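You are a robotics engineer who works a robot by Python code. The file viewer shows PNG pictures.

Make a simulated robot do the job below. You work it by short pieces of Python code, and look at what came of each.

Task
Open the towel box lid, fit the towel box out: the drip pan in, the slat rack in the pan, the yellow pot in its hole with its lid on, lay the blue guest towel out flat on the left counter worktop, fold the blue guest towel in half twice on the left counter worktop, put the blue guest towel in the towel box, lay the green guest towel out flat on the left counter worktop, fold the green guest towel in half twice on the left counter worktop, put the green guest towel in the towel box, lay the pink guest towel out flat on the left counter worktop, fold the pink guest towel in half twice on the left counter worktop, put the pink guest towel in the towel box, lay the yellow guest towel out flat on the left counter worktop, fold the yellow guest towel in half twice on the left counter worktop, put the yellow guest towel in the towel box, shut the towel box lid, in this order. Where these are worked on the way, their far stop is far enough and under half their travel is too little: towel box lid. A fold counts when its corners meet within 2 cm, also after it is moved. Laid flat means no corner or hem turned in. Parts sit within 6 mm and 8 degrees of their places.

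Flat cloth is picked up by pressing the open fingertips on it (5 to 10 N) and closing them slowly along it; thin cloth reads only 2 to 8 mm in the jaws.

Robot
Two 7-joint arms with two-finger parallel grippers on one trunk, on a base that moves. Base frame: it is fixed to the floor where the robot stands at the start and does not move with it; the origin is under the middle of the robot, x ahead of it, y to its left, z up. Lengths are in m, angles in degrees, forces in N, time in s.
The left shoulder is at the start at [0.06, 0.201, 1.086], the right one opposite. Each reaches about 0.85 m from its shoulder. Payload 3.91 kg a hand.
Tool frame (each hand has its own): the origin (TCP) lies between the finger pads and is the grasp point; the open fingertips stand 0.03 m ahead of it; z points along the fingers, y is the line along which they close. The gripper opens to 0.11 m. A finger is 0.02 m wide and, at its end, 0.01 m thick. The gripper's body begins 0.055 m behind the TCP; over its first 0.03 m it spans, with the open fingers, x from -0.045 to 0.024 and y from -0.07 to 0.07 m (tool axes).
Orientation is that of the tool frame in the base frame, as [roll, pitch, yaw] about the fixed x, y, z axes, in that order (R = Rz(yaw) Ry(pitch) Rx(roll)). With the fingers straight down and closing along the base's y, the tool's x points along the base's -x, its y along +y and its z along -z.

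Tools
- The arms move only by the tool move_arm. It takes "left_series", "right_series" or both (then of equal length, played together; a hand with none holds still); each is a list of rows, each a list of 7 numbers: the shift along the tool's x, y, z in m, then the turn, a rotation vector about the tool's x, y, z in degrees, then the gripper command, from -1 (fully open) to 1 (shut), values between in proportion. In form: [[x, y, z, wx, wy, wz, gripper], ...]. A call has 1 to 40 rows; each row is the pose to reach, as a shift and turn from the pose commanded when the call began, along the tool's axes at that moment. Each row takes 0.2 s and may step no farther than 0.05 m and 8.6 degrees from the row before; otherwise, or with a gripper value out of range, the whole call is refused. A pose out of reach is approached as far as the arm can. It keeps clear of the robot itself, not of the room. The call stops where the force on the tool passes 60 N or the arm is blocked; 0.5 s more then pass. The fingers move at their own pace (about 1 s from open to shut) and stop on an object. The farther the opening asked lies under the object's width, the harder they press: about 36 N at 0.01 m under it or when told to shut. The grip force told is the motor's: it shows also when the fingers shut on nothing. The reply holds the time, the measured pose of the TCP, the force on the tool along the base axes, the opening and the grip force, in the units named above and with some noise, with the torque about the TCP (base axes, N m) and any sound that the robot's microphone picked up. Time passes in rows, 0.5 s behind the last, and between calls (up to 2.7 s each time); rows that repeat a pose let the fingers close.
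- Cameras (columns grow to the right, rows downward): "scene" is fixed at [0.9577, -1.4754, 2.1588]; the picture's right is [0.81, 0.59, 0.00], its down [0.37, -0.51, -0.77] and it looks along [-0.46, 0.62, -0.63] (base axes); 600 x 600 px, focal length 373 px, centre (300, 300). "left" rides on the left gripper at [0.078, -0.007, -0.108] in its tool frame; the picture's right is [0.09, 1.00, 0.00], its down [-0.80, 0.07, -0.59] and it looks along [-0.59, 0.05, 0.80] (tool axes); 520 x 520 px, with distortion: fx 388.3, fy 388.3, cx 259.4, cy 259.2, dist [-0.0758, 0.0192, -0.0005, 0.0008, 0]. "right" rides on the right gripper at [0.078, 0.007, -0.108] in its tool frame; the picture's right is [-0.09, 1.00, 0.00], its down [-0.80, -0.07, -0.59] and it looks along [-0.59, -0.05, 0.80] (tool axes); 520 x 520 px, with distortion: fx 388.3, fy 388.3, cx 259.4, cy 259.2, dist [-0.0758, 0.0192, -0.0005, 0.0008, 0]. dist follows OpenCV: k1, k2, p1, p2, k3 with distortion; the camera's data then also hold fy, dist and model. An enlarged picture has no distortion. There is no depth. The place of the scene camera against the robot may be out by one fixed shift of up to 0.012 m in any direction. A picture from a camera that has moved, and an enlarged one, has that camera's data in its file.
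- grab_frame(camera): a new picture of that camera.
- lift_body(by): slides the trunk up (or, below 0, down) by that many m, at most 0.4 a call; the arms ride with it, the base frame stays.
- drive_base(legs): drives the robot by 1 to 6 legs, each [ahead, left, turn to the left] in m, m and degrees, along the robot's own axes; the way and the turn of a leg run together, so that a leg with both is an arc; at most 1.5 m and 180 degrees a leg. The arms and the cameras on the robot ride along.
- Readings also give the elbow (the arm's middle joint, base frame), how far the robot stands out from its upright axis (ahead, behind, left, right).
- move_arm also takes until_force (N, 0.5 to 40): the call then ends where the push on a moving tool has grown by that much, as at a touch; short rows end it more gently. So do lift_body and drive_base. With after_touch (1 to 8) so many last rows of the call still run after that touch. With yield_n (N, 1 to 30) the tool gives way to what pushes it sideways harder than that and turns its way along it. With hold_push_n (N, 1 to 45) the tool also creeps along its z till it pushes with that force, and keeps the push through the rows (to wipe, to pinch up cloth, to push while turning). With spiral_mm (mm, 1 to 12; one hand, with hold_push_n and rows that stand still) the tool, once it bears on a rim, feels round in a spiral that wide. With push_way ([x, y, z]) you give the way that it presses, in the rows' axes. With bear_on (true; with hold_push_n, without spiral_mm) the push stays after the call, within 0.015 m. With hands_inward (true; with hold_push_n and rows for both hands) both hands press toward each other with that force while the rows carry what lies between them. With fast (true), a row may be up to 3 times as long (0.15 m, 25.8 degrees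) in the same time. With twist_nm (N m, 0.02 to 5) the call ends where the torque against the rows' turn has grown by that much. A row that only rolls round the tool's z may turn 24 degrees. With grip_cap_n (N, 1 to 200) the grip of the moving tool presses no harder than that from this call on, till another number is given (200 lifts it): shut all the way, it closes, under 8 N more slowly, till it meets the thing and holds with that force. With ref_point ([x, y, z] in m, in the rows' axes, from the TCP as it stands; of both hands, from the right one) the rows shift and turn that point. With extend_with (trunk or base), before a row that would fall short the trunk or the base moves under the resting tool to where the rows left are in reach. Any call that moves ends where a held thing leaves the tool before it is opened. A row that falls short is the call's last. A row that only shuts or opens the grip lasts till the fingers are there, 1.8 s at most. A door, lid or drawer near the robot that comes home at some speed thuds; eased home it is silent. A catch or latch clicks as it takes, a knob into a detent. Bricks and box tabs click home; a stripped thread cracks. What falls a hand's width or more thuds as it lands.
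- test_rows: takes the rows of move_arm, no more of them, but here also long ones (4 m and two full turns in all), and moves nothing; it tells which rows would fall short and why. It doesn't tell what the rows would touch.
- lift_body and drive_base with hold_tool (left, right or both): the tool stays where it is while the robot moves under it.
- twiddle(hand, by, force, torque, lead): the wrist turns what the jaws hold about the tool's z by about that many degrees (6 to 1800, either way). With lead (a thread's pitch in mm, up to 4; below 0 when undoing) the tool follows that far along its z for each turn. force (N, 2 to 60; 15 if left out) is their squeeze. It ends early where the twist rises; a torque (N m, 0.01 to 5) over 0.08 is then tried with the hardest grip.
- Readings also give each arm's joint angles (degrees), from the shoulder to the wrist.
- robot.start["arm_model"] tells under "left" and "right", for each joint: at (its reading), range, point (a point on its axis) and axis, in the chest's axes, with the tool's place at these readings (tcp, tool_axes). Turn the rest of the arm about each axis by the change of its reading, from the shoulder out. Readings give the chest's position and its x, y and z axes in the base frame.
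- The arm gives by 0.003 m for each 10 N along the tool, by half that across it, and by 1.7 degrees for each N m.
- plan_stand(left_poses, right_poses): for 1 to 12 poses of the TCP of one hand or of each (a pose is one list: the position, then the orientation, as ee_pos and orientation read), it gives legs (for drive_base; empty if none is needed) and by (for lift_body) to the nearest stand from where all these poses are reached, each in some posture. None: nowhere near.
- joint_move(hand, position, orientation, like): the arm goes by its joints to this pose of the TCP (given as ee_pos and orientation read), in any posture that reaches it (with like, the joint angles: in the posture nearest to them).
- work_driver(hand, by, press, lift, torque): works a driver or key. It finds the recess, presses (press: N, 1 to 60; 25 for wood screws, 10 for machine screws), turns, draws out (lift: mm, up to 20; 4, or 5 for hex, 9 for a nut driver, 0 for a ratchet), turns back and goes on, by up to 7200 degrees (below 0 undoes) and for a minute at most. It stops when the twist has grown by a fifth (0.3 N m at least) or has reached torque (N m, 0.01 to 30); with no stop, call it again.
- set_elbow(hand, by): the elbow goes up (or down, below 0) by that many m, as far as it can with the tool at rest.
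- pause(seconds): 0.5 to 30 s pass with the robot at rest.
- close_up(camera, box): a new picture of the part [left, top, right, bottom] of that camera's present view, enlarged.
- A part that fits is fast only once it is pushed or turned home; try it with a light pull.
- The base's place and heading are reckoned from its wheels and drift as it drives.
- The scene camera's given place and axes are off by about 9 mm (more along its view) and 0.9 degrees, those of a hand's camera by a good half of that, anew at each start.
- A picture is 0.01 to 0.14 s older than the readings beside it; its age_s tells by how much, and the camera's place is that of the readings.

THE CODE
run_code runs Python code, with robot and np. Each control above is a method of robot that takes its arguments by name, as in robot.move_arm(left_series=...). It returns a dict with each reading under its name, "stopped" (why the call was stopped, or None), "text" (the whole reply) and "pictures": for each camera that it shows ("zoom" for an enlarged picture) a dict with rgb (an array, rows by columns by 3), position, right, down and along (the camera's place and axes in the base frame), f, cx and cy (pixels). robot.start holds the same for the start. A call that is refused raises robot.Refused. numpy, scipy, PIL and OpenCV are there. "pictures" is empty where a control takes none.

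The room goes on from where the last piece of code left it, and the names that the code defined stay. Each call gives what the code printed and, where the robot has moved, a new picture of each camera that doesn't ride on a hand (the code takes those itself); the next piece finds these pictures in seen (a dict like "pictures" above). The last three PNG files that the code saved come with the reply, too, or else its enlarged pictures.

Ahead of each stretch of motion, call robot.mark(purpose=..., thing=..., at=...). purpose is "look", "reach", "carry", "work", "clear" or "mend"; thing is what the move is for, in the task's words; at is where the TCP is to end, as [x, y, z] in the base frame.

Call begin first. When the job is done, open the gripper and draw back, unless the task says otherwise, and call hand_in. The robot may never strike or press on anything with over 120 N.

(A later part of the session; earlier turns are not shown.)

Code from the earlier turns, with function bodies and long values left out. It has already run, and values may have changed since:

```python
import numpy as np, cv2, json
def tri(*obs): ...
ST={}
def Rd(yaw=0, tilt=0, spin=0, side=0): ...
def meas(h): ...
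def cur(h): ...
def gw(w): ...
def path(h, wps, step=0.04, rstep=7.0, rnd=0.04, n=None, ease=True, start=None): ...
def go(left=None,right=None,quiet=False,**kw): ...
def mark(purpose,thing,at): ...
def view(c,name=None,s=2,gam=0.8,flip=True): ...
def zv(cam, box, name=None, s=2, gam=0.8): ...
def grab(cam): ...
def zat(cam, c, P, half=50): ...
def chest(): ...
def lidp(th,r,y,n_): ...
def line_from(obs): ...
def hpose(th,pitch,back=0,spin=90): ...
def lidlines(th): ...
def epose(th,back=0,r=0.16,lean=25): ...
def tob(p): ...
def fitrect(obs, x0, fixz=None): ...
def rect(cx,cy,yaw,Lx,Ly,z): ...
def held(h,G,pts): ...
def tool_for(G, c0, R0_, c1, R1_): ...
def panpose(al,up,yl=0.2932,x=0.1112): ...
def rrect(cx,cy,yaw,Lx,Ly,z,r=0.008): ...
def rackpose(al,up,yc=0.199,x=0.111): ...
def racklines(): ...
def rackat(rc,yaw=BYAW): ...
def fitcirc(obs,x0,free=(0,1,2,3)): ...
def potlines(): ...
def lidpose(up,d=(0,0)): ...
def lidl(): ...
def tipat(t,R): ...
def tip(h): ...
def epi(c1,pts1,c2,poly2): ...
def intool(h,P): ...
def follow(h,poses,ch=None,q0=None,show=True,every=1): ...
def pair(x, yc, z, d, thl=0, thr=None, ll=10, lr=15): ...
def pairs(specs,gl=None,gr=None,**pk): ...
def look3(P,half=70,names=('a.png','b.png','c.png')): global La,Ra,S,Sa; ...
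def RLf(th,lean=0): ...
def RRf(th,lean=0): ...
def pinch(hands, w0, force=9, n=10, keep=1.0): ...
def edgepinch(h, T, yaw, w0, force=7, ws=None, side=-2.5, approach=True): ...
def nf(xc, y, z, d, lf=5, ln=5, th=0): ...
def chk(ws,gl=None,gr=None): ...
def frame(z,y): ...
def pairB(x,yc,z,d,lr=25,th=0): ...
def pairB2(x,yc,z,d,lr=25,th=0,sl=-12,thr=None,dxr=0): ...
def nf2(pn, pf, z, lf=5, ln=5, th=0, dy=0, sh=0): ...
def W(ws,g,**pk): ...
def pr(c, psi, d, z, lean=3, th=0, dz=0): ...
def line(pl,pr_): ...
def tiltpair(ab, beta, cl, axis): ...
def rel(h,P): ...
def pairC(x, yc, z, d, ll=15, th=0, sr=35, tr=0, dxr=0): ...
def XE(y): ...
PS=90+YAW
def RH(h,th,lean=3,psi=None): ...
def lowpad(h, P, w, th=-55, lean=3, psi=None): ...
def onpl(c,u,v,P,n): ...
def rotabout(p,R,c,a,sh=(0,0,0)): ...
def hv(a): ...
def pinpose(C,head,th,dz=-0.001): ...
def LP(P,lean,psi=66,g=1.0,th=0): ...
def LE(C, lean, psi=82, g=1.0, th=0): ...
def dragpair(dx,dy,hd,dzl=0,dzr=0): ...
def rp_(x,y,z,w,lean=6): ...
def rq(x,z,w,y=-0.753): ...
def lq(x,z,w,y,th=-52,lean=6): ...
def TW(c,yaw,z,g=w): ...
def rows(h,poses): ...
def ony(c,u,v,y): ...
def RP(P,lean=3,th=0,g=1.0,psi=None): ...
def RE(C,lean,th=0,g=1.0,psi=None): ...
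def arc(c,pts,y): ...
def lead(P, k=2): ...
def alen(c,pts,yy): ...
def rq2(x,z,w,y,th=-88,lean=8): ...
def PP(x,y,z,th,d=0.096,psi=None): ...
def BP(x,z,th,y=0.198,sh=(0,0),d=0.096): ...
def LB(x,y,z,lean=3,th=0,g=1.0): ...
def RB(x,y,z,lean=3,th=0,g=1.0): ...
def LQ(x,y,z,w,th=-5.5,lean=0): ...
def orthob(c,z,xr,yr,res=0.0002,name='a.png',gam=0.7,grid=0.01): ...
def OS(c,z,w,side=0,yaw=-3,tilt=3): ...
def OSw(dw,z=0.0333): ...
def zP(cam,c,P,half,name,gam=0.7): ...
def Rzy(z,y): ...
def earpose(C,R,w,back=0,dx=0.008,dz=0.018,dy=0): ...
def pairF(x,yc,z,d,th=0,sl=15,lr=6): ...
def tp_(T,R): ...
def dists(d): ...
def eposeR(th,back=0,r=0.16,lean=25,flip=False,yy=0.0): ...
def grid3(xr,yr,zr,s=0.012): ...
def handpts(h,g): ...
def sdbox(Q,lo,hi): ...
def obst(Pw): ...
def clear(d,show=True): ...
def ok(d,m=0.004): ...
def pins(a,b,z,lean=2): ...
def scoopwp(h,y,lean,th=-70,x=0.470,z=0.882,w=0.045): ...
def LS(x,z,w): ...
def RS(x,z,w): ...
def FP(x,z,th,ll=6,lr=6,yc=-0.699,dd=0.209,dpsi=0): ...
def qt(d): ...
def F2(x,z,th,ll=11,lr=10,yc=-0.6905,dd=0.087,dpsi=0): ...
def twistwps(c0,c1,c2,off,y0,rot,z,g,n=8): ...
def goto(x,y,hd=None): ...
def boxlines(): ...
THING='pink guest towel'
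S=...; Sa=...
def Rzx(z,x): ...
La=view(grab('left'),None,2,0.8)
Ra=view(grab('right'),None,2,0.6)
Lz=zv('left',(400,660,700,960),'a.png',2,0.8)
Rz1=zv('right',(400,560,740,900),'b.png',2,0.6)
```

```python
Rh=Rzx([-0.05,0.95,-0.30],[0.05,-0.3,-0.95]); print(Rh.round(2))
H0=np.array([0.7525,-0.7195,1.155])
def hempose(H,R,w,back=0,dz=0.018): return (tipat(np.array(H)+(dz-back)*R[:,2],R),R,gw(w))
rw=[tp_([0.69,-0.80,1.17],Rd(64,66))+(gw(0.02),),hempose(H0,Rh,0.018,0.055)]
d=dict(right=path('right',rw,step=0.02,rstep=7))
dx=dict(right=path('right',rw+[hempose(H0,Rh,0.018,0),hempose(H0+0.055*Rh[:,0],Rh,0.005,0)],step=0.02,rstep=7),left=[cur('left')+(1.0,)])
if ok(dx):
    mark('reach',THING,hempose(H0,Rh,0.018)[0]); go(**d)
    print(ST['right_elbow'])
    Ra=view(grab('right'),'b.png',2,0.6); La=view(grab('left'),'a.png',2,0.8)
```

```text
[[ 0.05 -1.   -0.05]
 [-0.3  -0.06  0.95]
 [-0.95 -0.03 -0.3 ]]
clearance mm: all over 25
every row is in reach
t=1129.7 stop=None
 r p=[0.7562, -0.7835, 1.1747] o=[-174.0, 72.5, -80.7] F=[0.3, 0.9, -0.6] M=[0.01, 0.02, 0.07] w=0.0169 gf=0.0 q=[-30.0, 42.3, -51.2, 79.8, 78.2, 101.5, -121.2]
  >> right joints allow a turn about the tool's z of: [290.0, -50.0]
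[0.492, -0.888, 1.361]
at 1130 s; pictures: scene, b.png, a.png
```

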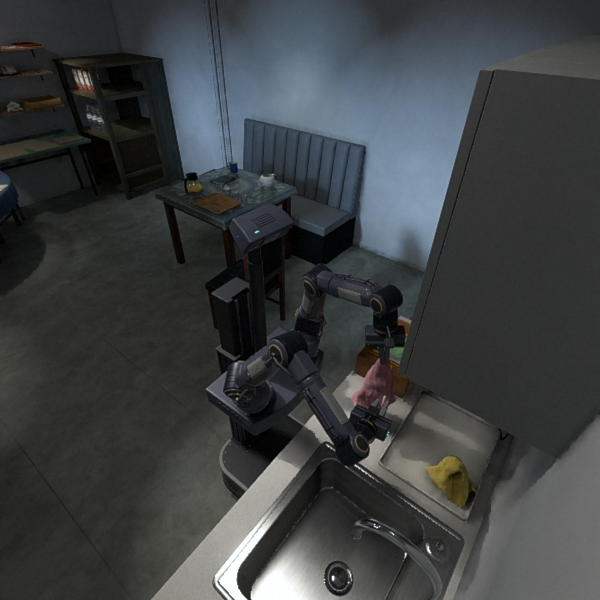

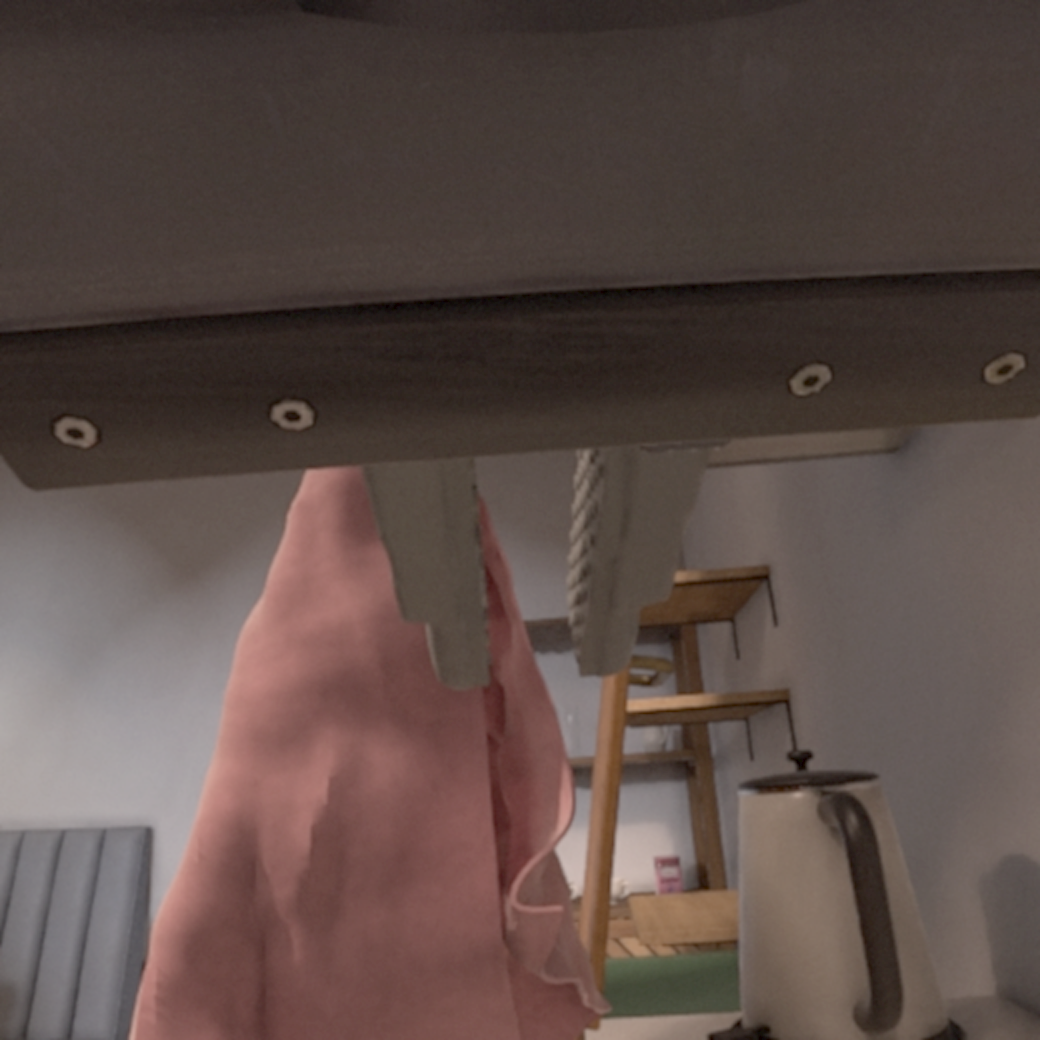

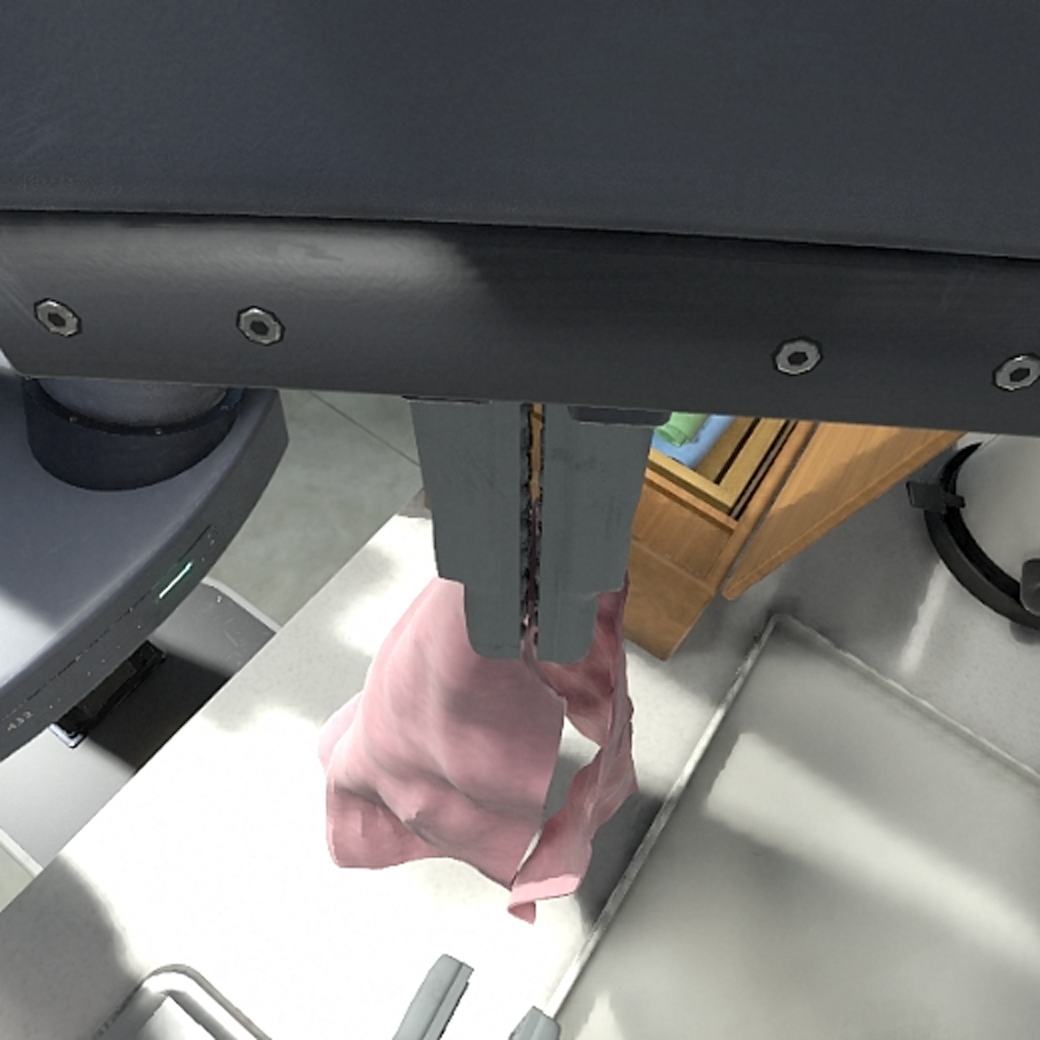

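```python
Ra=view(grab('right'),None,2,0.6); La=view(grab('left'),None,2,0.8)
Lz=zv('left',(400,700,720,1020),'a.png',2,0.8)
Rz1=zv('right',(350,600,750,1000),'b.png',2,0.6)
```

```text
at 1130 s; pictures: a.png, b.png
```

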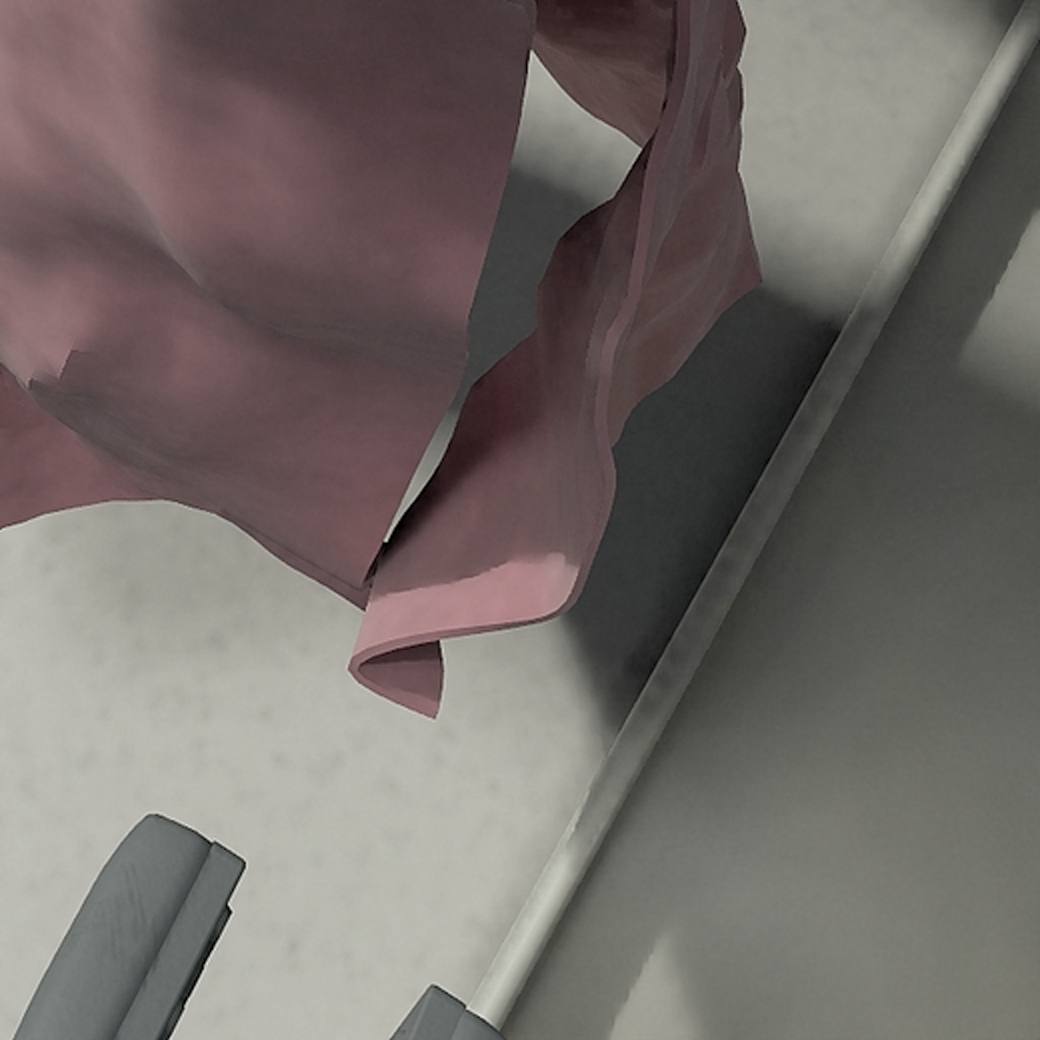

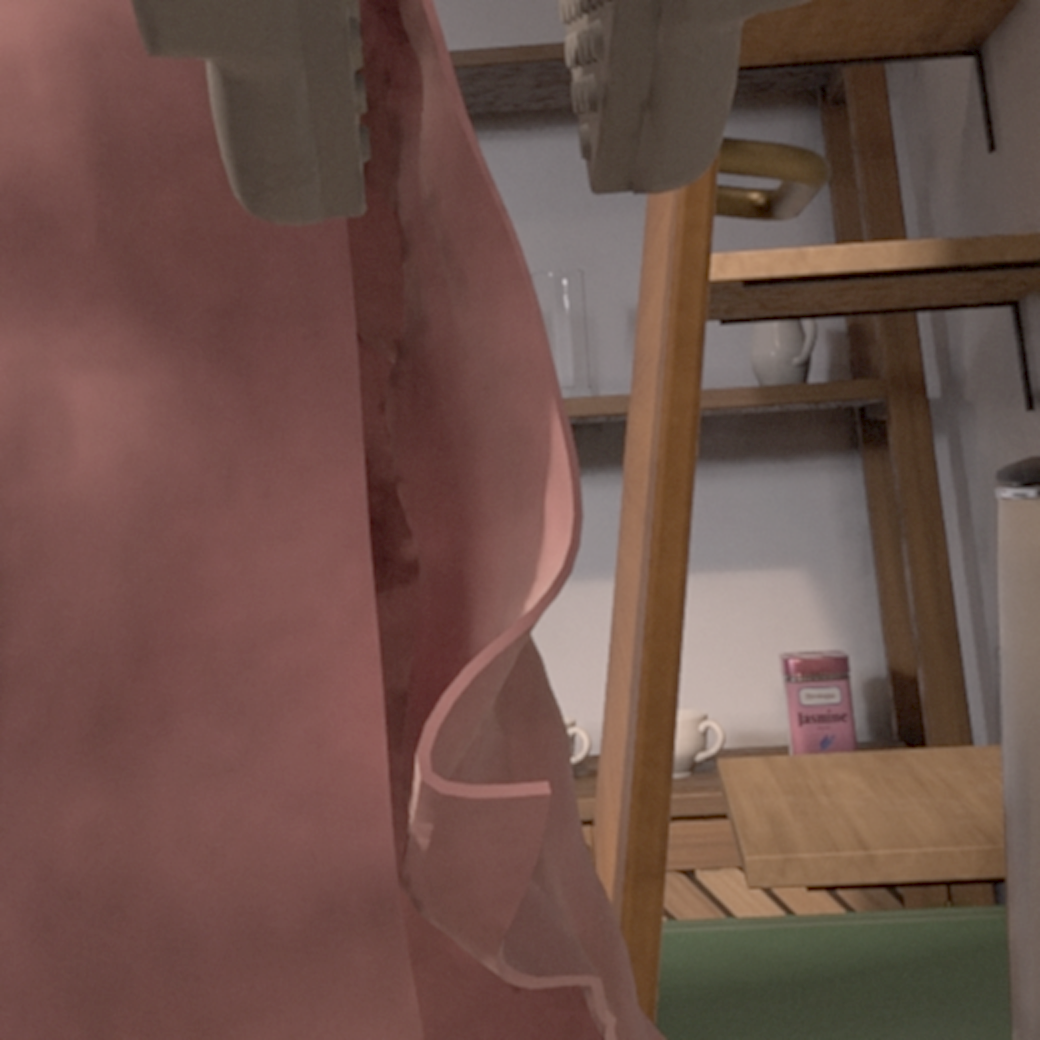

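```python
P,e=tri((Lz,436,717),(Rz1,549,790)); print('tip',P,e,rel('right',P))
hem=epi(Rz1,[(420,760),(470,670),(530,620),(575,540),(570,420),(530,280),(470,120),(432,2)],Lz,[(352,668),(400,645),(555,615),(580,590),(610,480),(600,400),(612,345),(637,290),(648,170),(678,80),(682,2)])
for p_ in hem: print(rel('right',p_))
h4=epi(Rz1,[(385,680),(368,480),(350,240)],Lz,[(364,600),(385,540),(465,380),(472,320),(500,200),(535,20)])
for p_ in h4: print(rel('right',p_))
```

```text
tip [ 0.7577 -0.7263  1.1099] [0.0005, 0.0005] [44.9 -3.1 43.8]
(420, 760) [364. 662.] [ 0.7471 -0.7266  1.1129] [0.0, 0.0]
(470, 670) [643. 224.] [ 0.7501 -0.6656  1.1146] [0.0, 0.0]
(530, 620) [604. 433.] [ 0.7576 -0.6918  1.1214] [0.0, 0.0]
(575, 540) [572. 598.] [ 0.7625 -0.7108  1.1297] [0.0, 0.0]
(570, 420) [577. 593.] [ 0.7622 -0.7123  1.1408] [0.0006, 0.0006]
(530, 280) [564. 606.] [ 0.7598 -0.7168  1.1543] [0.0, 0.0]
(470, 120) [607. 452.] [ 0.7547 -0.7064  1.1724] [0.0, 0.0]
(432, 2) [601. 411.] [ 0.7514 -0.7068  1.1855] [0.0, 0.0]
[41.6  7.5 43.2]
[ 22.1   0.7 100.7]
[23.7 -5.4 73.3]
[21.7 -9.3 52.4]
[11.5 -9.4 47.6]
[-0.1 -7.1 39.5]
[-20.8  -3.2  44.3]
[-33.3  -0.3  40.1]
(385, 680) [364. 600.] [ 0.7437 -0.722   1.1191] [0.0003, 0.0003]
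(368, 480) [364. 600.] [ 0.7431 -0.7247  1.1364] [0.0003, 0.0003]
(350, 240) [364. 600.] [ 0.7426 -0.7281  1.158 ] [0.0003, 0.0003]
[34.2 10.4 45.8]
[18.4 10.6 38.1]
[-1.2 10.7 28.5]
at 1130 s; pictures: none, as the robot has not moved
```

```python
p,R=cur('right')
T=p+0.03*R[:,2]
g=gw(0.014)
P1=path('right',[tp_(T+R@[0.002,-0.007,0.02],R)+(g,),tp_(T+R@[0.003,-0.007,0.061],R)+(g,)],step=0.009)
P1=[(a,b,g) for a,b,_ in P1]
go(right=P1)
Ra=view(grab('right'),None,2,0.6); La=view(grab('left'),None,2,0.8)
Lz=zv('left',(400,700,720,1020),'a.png',2,0.8)
Rz1=zv('right',(350,500,750,900),'b.png',2,0.6)
```

```text
t=1131.7 stop=None
 r p=[0.7601, -0.726, 1.1541] o=[-174.3, 72.5, -81.0] F=[0.1, 1.1, -0.4] M=[-0.02, 0.01, 0.04] w=0.0140 gf=0.1 q=[-33.8, 45.1, -47.6, 81.8, 80.9, 94.4, -121.7]
  >> right joints allow a turn about the tool's z of: [290.0, -50.0]
at 1132 s; pictures: scene, a.png, b.png
```

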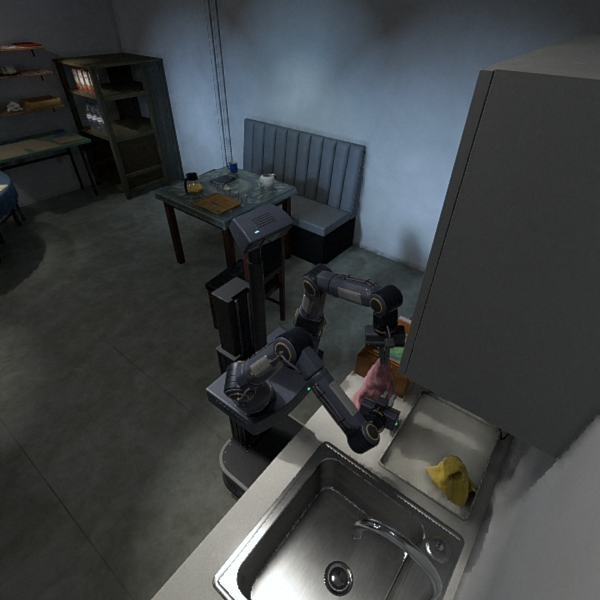

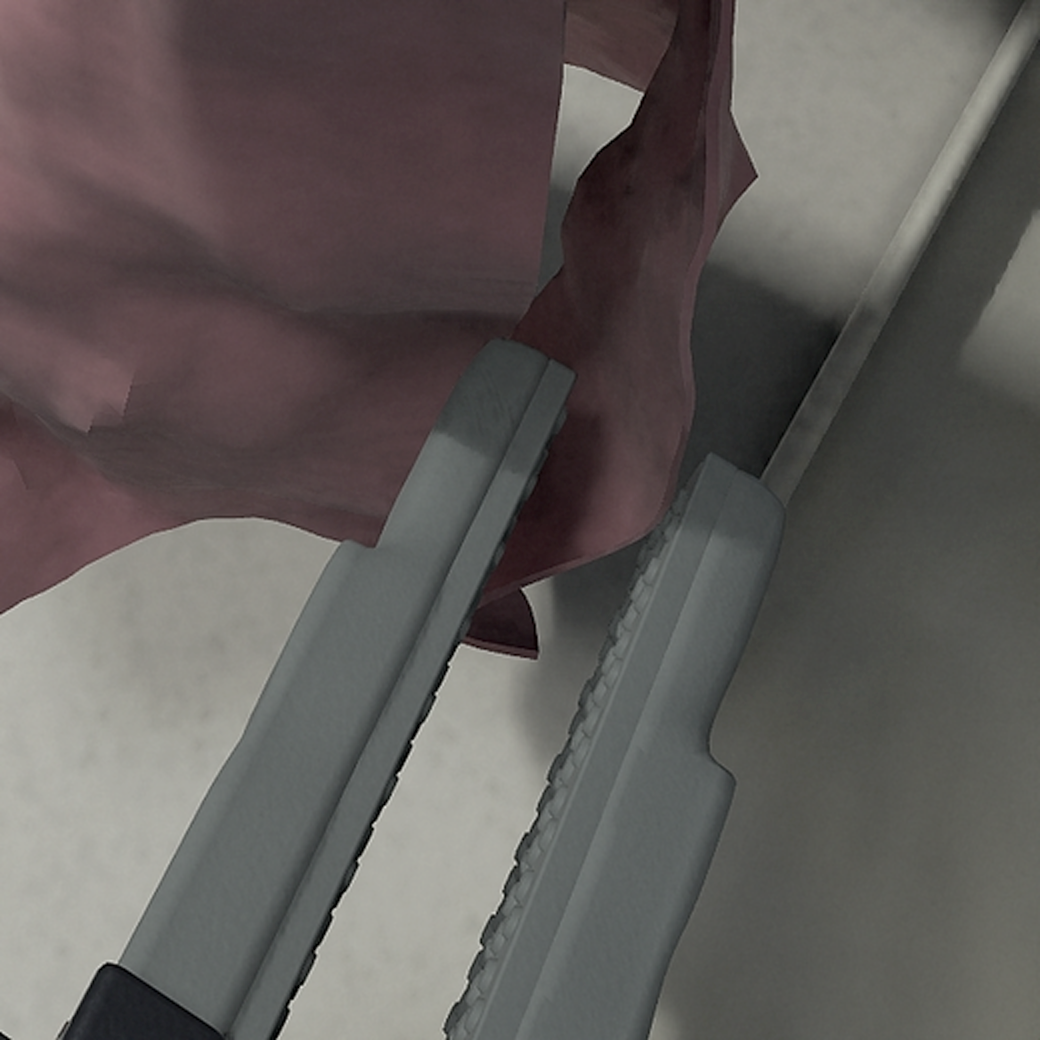

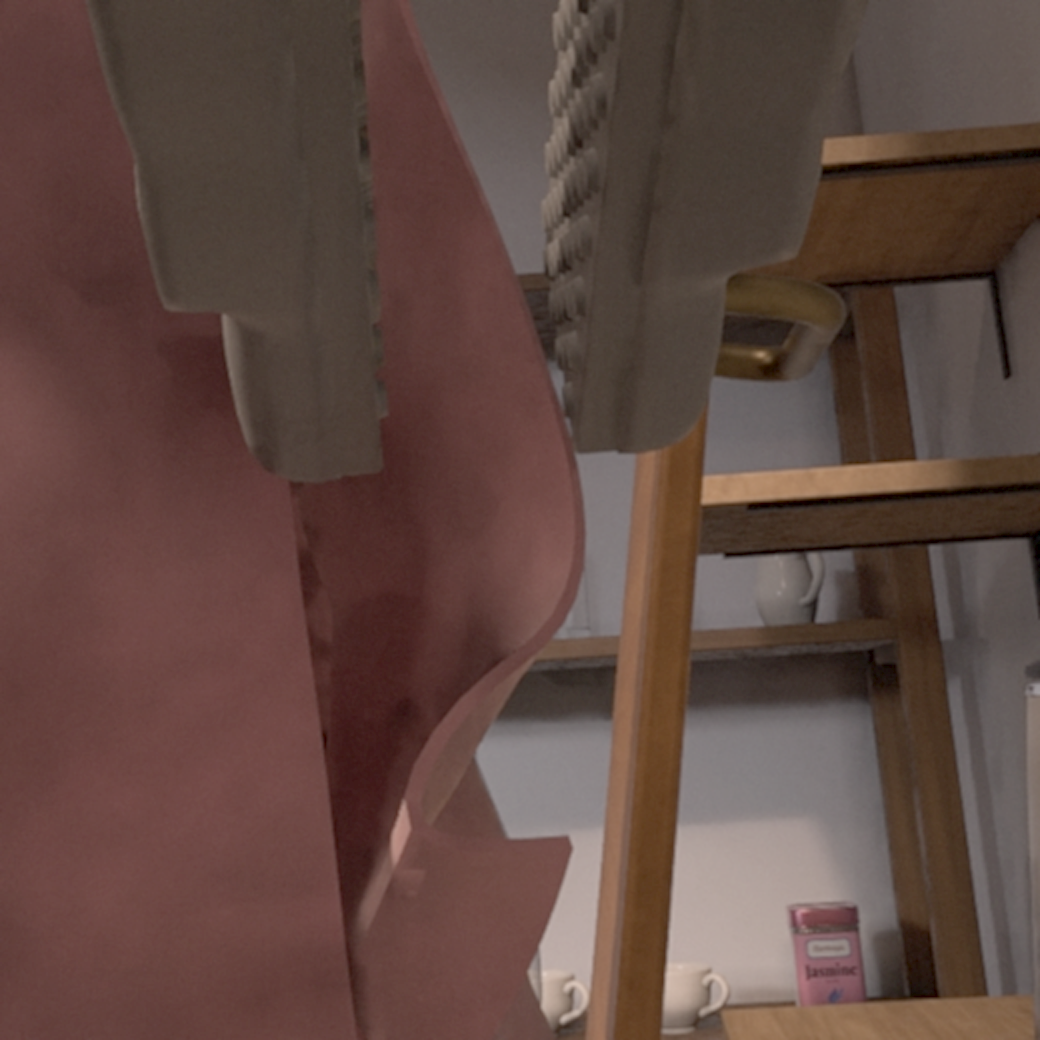

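```python
P,e=tri((Lz,538,658),(Rz1,570,838)); print('tip',P,e,rel('right',P))
P,e=tri((Lz,655,528),(Rz1,570,600)); print('bend',P,e,rel('right',P))
p,R=meas('right')
for u,v in ((583,520),(560,400),(520,290),(460,130),(408,2)):
    print([rel('right',onpl(Rz1,u,v,tip('right')+R[:,2]*zz,R[:,2])) for zz in (-0.01,0.0,0.01)])
for u,v in ((680,490),(692,420),(690,330),(705,240),(712,120)):
    print((u,v),[rel('right',onpl(Lz,u,v,tip('right')+R[:,0]*xx,R[:,0])) for xx in (0.01,0.0,-0.02)])
```

```text
tip [ 0.7643 -0.7144  1.1091] [0.0001, 0.0001] [39.7 -3.6 -5.7]
bend [ 0.7667 -0.6984  1.1256] [0.0006, 0.0006] [19.2 -7.4  4.5]
[array([ 19. ,  -7.1, -10. ]), array([14.7, -8.2,  0. ]), array([10.5, -9.3, 10. ])]
[array([  9.3,  -6.6, -10. ]), array([ 4.4, -7.7,  0. ]), array([-0.5, -8.8, 10. ])]
[array([ -0.3,  -4.7, -10. ]), array([-6. , -5.7,  0. ]), array([-11.6,  -6.6,  10. ])]
[array([-15.8,  -1.5, -10. ]), array([-22.6,  -2.2,  -0. ]), array([-29.3,  -2.9,  10. ])]
[array([-29.5,   1.7, -10. ]), array([-37.3,   1.2,  -0. ]), array([-45.1,   0.7,  10. ])]
(680, 490) [array([10. , -8. ,  4.6]), array([ 0. , -6.8, -1.4]), array([-20. ,  -4.6, -13.6])]
(692, 420) [array([10. , -6.3, 13.2]), array([ 0. , -5.2,  6.7]), array([-20. ,  -3.1,  -6.1])]
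(690, 330) [array([10. , -2.2, 23.5]), array([ 0. , -1.3, 16.7]), array([-20. ,   0.5,   3. ])]
(705, 240) [array([10. ,  0.4, 35.8]), array([-0. ,  1.2, 28.5]), array([-20. ,   2.8,  13.8])]
(712, 120) [array([10. ,  5.5, 52.5]), array([-0. ,  6.1, 44.5]), array([-20. ,   7.3,  28.5])]
at 1132 s; pictures: none, as the robot has not moved
```

```python
names='look3 grab zat view zv zP onz onpl ony proj tri epi rel alen ortho orthob draw boxlines Rd Rzy Rzx rint RH meas cur tip tipat tp_ gw path lead pad both W go test qt ok dists mark drive goto ik pr FP F2 pairF PP BP pins scoopwp lowpad lq rq2 LE RE LP RP LB RB TW twistwps earpose hempose hpose eposeR XE bx tob'.split()
import dis, io
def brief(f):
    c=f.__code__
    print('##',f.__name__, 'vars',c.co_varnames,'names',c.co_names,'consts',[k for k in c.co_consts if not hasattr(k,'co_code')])
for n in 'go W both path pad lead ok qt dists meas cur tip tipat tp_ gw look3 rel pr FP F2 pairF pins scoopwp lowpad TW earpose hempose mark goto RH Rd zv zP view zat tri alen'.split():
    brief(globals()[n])
print(meas('right')); print(cur('right')); print(tip('right'))
print(hempose(np.array([0.76,-0.71,1.15]),cur('right')[1],0.014))
print(pr(np.array([0.485,-0.698]),PS,0.204,1.165,th=-8))
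look3(np.array([0.755,-0.71,1.15]),55)
```

```text
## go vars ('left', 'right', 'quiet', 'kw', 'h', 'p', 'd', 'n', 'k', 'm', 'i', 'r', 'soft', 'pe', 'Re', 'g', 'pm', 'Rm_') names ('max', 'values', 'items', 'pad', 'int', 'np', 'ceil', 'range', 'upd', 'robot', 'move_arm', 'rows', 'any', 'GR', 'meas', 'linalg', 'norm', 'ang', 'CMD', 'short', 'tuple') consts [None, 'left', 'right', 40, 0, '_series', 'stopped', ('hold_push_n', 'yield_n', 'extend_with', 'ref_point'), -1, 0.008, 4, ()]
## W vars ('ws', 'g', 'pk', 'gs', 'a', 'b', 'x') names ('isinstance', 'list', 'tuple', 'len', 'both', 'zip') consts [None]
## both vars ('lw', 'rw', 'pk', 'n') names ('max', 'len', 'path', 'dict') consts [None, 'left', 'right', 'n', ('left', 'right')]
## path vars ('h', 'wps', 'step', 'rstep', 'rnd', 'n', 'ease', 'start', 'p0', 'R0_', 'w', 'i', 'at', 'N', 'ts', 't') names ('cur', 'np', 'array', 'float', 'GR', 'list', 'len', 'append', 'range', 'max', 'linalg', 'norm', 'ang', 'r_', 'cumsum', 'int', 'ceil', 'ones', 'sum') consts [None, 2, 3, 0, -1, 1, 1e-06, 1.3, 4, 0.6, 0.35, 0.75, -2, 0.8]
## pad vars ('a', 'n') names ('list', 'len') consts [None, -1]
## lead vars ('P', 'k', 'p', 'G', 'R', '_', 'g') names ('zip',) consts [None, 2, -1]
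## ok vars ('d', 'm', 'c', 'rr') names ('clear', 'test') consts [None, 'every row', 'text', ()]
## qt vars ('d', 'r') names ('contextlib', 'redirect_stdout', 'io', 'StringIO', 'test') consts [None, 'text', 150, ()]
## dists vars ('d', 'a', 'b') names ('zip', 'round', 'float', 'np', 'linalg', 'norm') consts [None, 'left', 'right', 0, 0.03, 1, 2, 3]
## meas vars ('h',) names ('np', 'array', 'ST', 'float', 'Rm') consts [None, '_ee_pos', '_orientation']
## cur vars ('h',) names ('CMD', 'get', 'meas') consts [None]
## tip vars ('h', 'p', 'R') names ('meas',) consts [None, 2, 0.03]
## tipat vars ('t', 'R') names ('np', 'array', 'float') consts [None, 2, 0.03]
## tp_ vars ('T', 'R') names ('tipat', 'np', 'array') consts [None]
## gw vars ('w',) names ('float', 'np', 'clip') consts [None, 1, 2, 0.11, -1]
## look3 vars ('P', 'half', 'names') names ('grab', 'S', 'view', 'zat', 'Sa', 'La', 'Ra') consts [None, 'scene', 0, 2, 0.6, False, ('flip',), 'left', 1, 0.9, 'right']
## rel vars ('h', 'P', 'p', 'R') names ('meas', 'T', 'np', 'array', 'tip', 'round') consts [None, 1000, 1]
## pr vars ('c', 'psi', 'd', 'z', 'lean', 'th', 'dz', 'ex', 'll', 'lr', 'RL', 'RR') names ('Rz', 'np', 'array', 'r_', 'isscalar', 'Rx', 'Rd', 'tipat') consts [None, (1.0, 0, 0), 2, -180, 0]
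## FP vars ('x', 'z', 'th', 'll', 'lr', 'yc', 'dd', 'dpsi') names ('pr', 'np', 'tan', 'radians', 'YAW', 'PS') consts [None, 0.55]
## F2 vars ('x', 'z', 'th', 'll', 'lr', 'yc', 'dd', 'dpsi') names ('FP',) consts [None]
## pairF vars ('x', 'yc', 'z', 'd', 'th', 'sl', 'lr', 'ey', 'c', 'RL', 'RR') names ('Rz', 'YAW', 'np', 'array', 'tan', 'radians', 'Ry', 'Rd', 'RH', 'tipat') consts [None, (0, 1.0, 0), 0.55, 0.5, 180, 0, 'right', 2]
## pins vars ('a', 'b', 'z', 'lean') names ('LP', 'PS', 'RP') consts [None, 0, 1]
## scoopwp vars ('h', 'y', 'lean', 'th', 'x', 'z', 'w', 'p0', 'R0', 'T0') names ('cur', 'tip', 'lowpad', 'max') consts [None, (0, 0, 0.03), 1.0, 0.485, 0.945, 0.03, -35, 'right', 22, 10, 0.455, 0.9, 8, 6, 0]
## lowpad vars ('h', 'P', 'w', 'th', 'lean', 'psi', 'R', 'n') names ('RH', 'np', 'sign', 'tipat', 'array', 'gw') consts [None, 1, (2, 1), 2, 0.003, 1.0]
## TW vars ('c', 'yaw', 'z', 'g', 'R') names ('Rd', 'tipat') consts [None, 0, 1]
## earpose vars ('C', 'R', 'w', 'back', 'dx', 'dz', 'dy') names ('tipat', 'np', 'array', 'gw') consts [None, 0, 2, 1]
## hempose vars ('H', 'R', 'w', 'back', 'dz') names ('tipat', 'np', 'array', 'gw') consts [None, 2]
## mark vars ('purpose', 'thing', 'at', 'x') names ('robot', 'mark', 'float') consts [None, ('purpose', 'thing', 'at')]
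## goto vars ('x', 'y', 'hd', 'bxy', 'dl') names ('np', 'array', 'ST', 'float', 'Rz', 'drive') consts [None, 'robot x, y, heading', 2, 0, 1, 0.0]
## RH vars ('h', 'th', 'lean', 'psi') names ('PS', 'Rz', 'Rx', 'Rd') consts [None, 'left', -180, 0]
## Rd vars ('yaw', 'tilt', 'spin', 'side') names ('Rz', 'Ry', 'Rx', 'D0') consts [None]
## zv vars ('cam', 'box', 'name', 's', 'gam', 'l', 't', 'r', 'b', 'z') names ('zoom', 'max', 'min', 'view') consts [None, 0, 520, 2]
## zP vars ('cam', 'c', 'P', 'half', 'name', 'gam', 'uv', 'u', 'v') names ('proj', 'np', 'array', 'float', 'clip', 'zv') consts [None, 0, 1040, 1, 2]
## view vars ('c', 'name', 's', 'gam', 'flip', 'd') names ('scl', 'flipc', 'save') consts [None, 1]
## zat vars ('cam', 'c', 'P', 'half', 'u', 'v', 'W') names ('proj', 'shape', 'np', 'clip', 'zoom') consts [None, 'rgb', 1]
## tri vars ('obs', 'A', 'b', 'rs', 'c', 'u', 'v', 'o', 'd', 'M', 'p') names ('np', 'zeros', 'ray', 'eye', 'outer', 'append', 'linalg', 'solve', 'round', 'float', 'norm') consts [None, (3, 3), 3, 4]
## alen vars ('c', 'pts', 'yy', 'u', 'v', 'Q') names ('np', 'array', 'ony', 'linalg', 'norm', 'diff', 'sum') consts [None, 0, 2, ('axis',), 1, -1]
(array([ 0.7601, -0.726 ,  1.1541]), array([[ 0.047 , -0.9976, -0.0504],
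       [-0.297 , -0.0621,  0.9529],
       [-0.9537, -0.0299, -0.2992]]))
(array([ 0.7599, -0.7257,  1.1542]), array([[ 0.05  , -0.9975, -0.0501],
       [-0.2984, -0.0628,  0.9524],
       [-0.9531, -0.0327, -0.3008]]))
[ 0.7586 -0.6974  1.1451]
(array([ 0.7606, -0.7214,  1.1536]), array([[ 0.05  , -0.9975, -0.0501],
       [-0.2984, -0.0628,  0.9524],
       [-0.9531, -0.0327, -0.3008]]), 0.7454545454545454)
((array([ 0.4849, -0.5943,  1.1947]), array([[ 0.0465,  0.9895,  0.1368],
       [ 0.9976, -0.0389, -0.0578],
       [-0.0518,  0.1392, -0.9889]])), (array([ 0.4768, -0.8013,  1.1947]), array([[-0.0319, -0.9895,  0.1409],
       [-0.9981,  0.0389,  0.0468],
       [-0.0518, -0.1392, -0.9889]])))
at 1134 s; pictures: a.png, b.png, c.png
```

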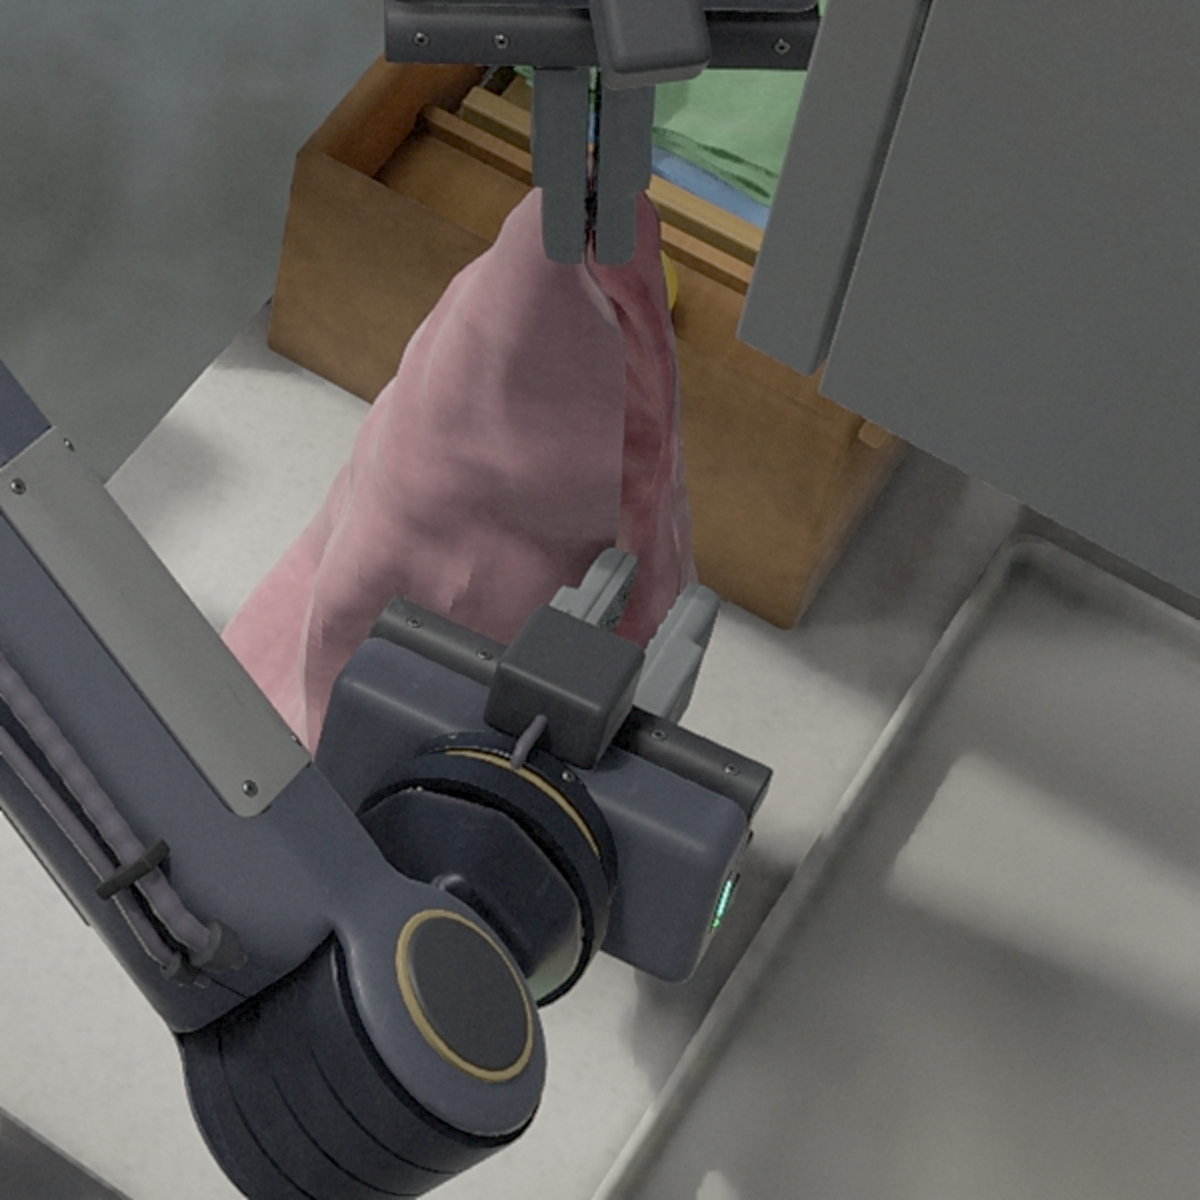

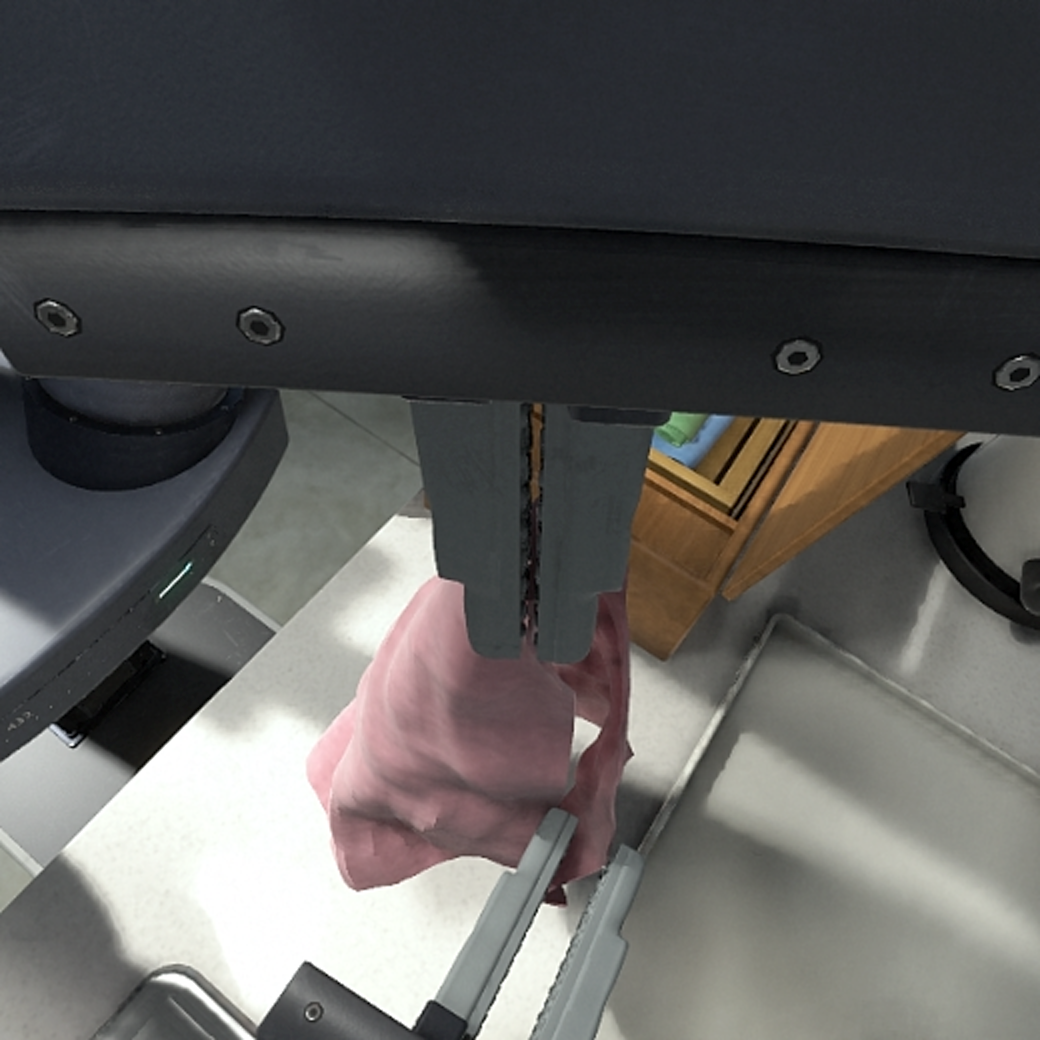

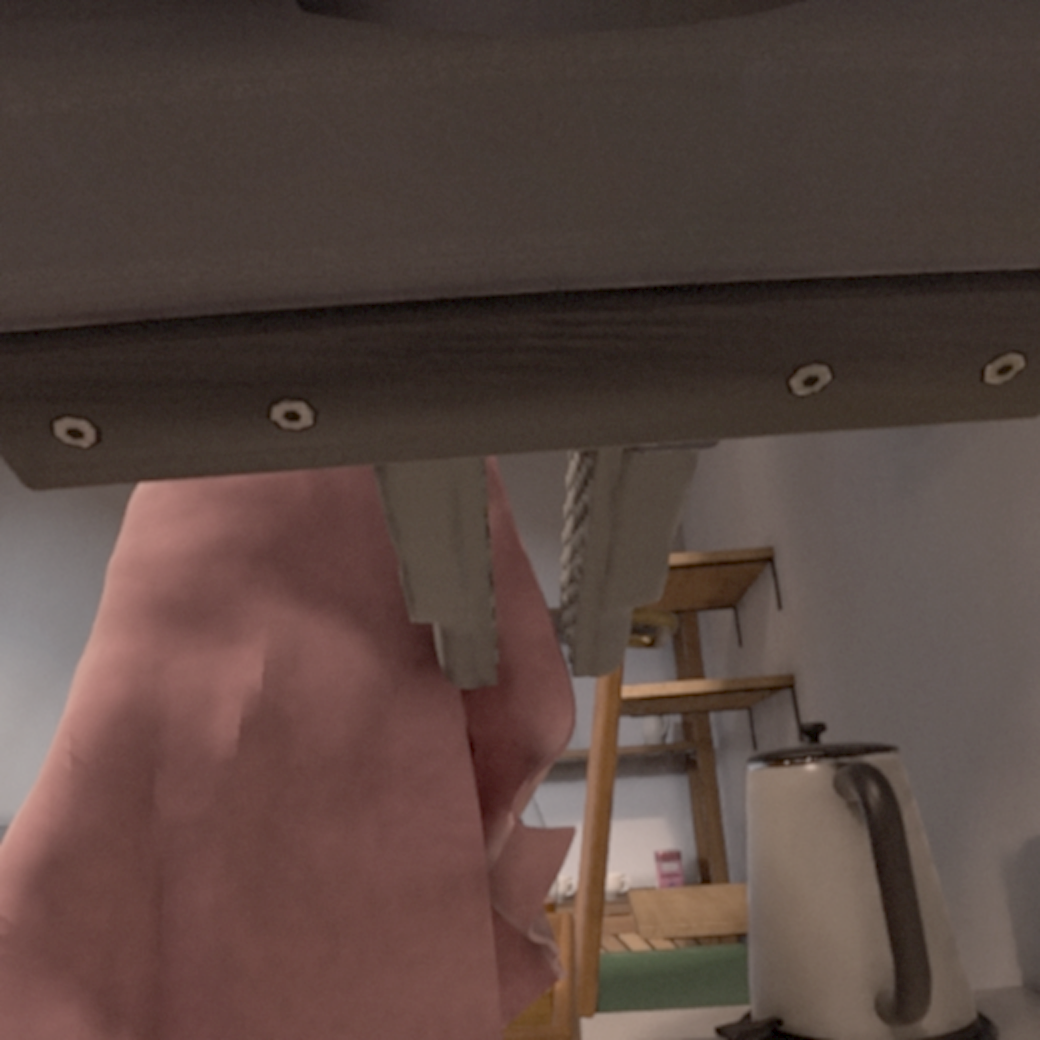

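```python
zv('right',(380,560,700,1040),'a.png',2,0.7)
zv('left',(480,640,700,940),'b.png',2,0.7)
z=zat('scene',S,np.array([0.757,-0.70,1.17]),25); view(z,'c.png',2,0.6,flip=False)
print(ST['left_opening'],ST['right_opening']) if 'left_opening' in ST else print(list(ST.keys()))
```

```text
['stopped', 't', 'left_ee_pos', 'left_orientation', 'left_contact_force', 'left_moment', 'left_width', 'left_gripper_force', 'left_joint angles', 'left_elbow', 'right_ee_pos', 'right_orientation', 'right_contact_force', 'right_moment', 'right_width', 'right_gripper_force', 'right_joint angles', 'right_elbow', 'trunk travel left (down, up)', 'robot x, y, heading', 'stands out', 'chest position', 'chest axes', 'arm_model', "left joints allow a turn about the tool's z of", "right joints allow a turn about the tool's z of", 'stopped in row 8 (left hand)', 'stopped in row 5 (left hand)', 'stopped in row 10 (left hand)', 'stopped in row 5 (right hand)', 'left_mean force', 'right_mean force', 'stopped in row 8 (right hand)', 'stopped in row 6 (left hand)', 'stopped in row 4 (right hand)', 'stopped in row 4 (left hand)', 'stopped in row 3 (left hand)', 'stopped in row 6 (right hand)', 'left hand out of reach, approached as far as the arm can', 'stopped in row 9 (left hand)', 'heard']
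at 1134 s; pictures: a.png, b.png, c.png
```

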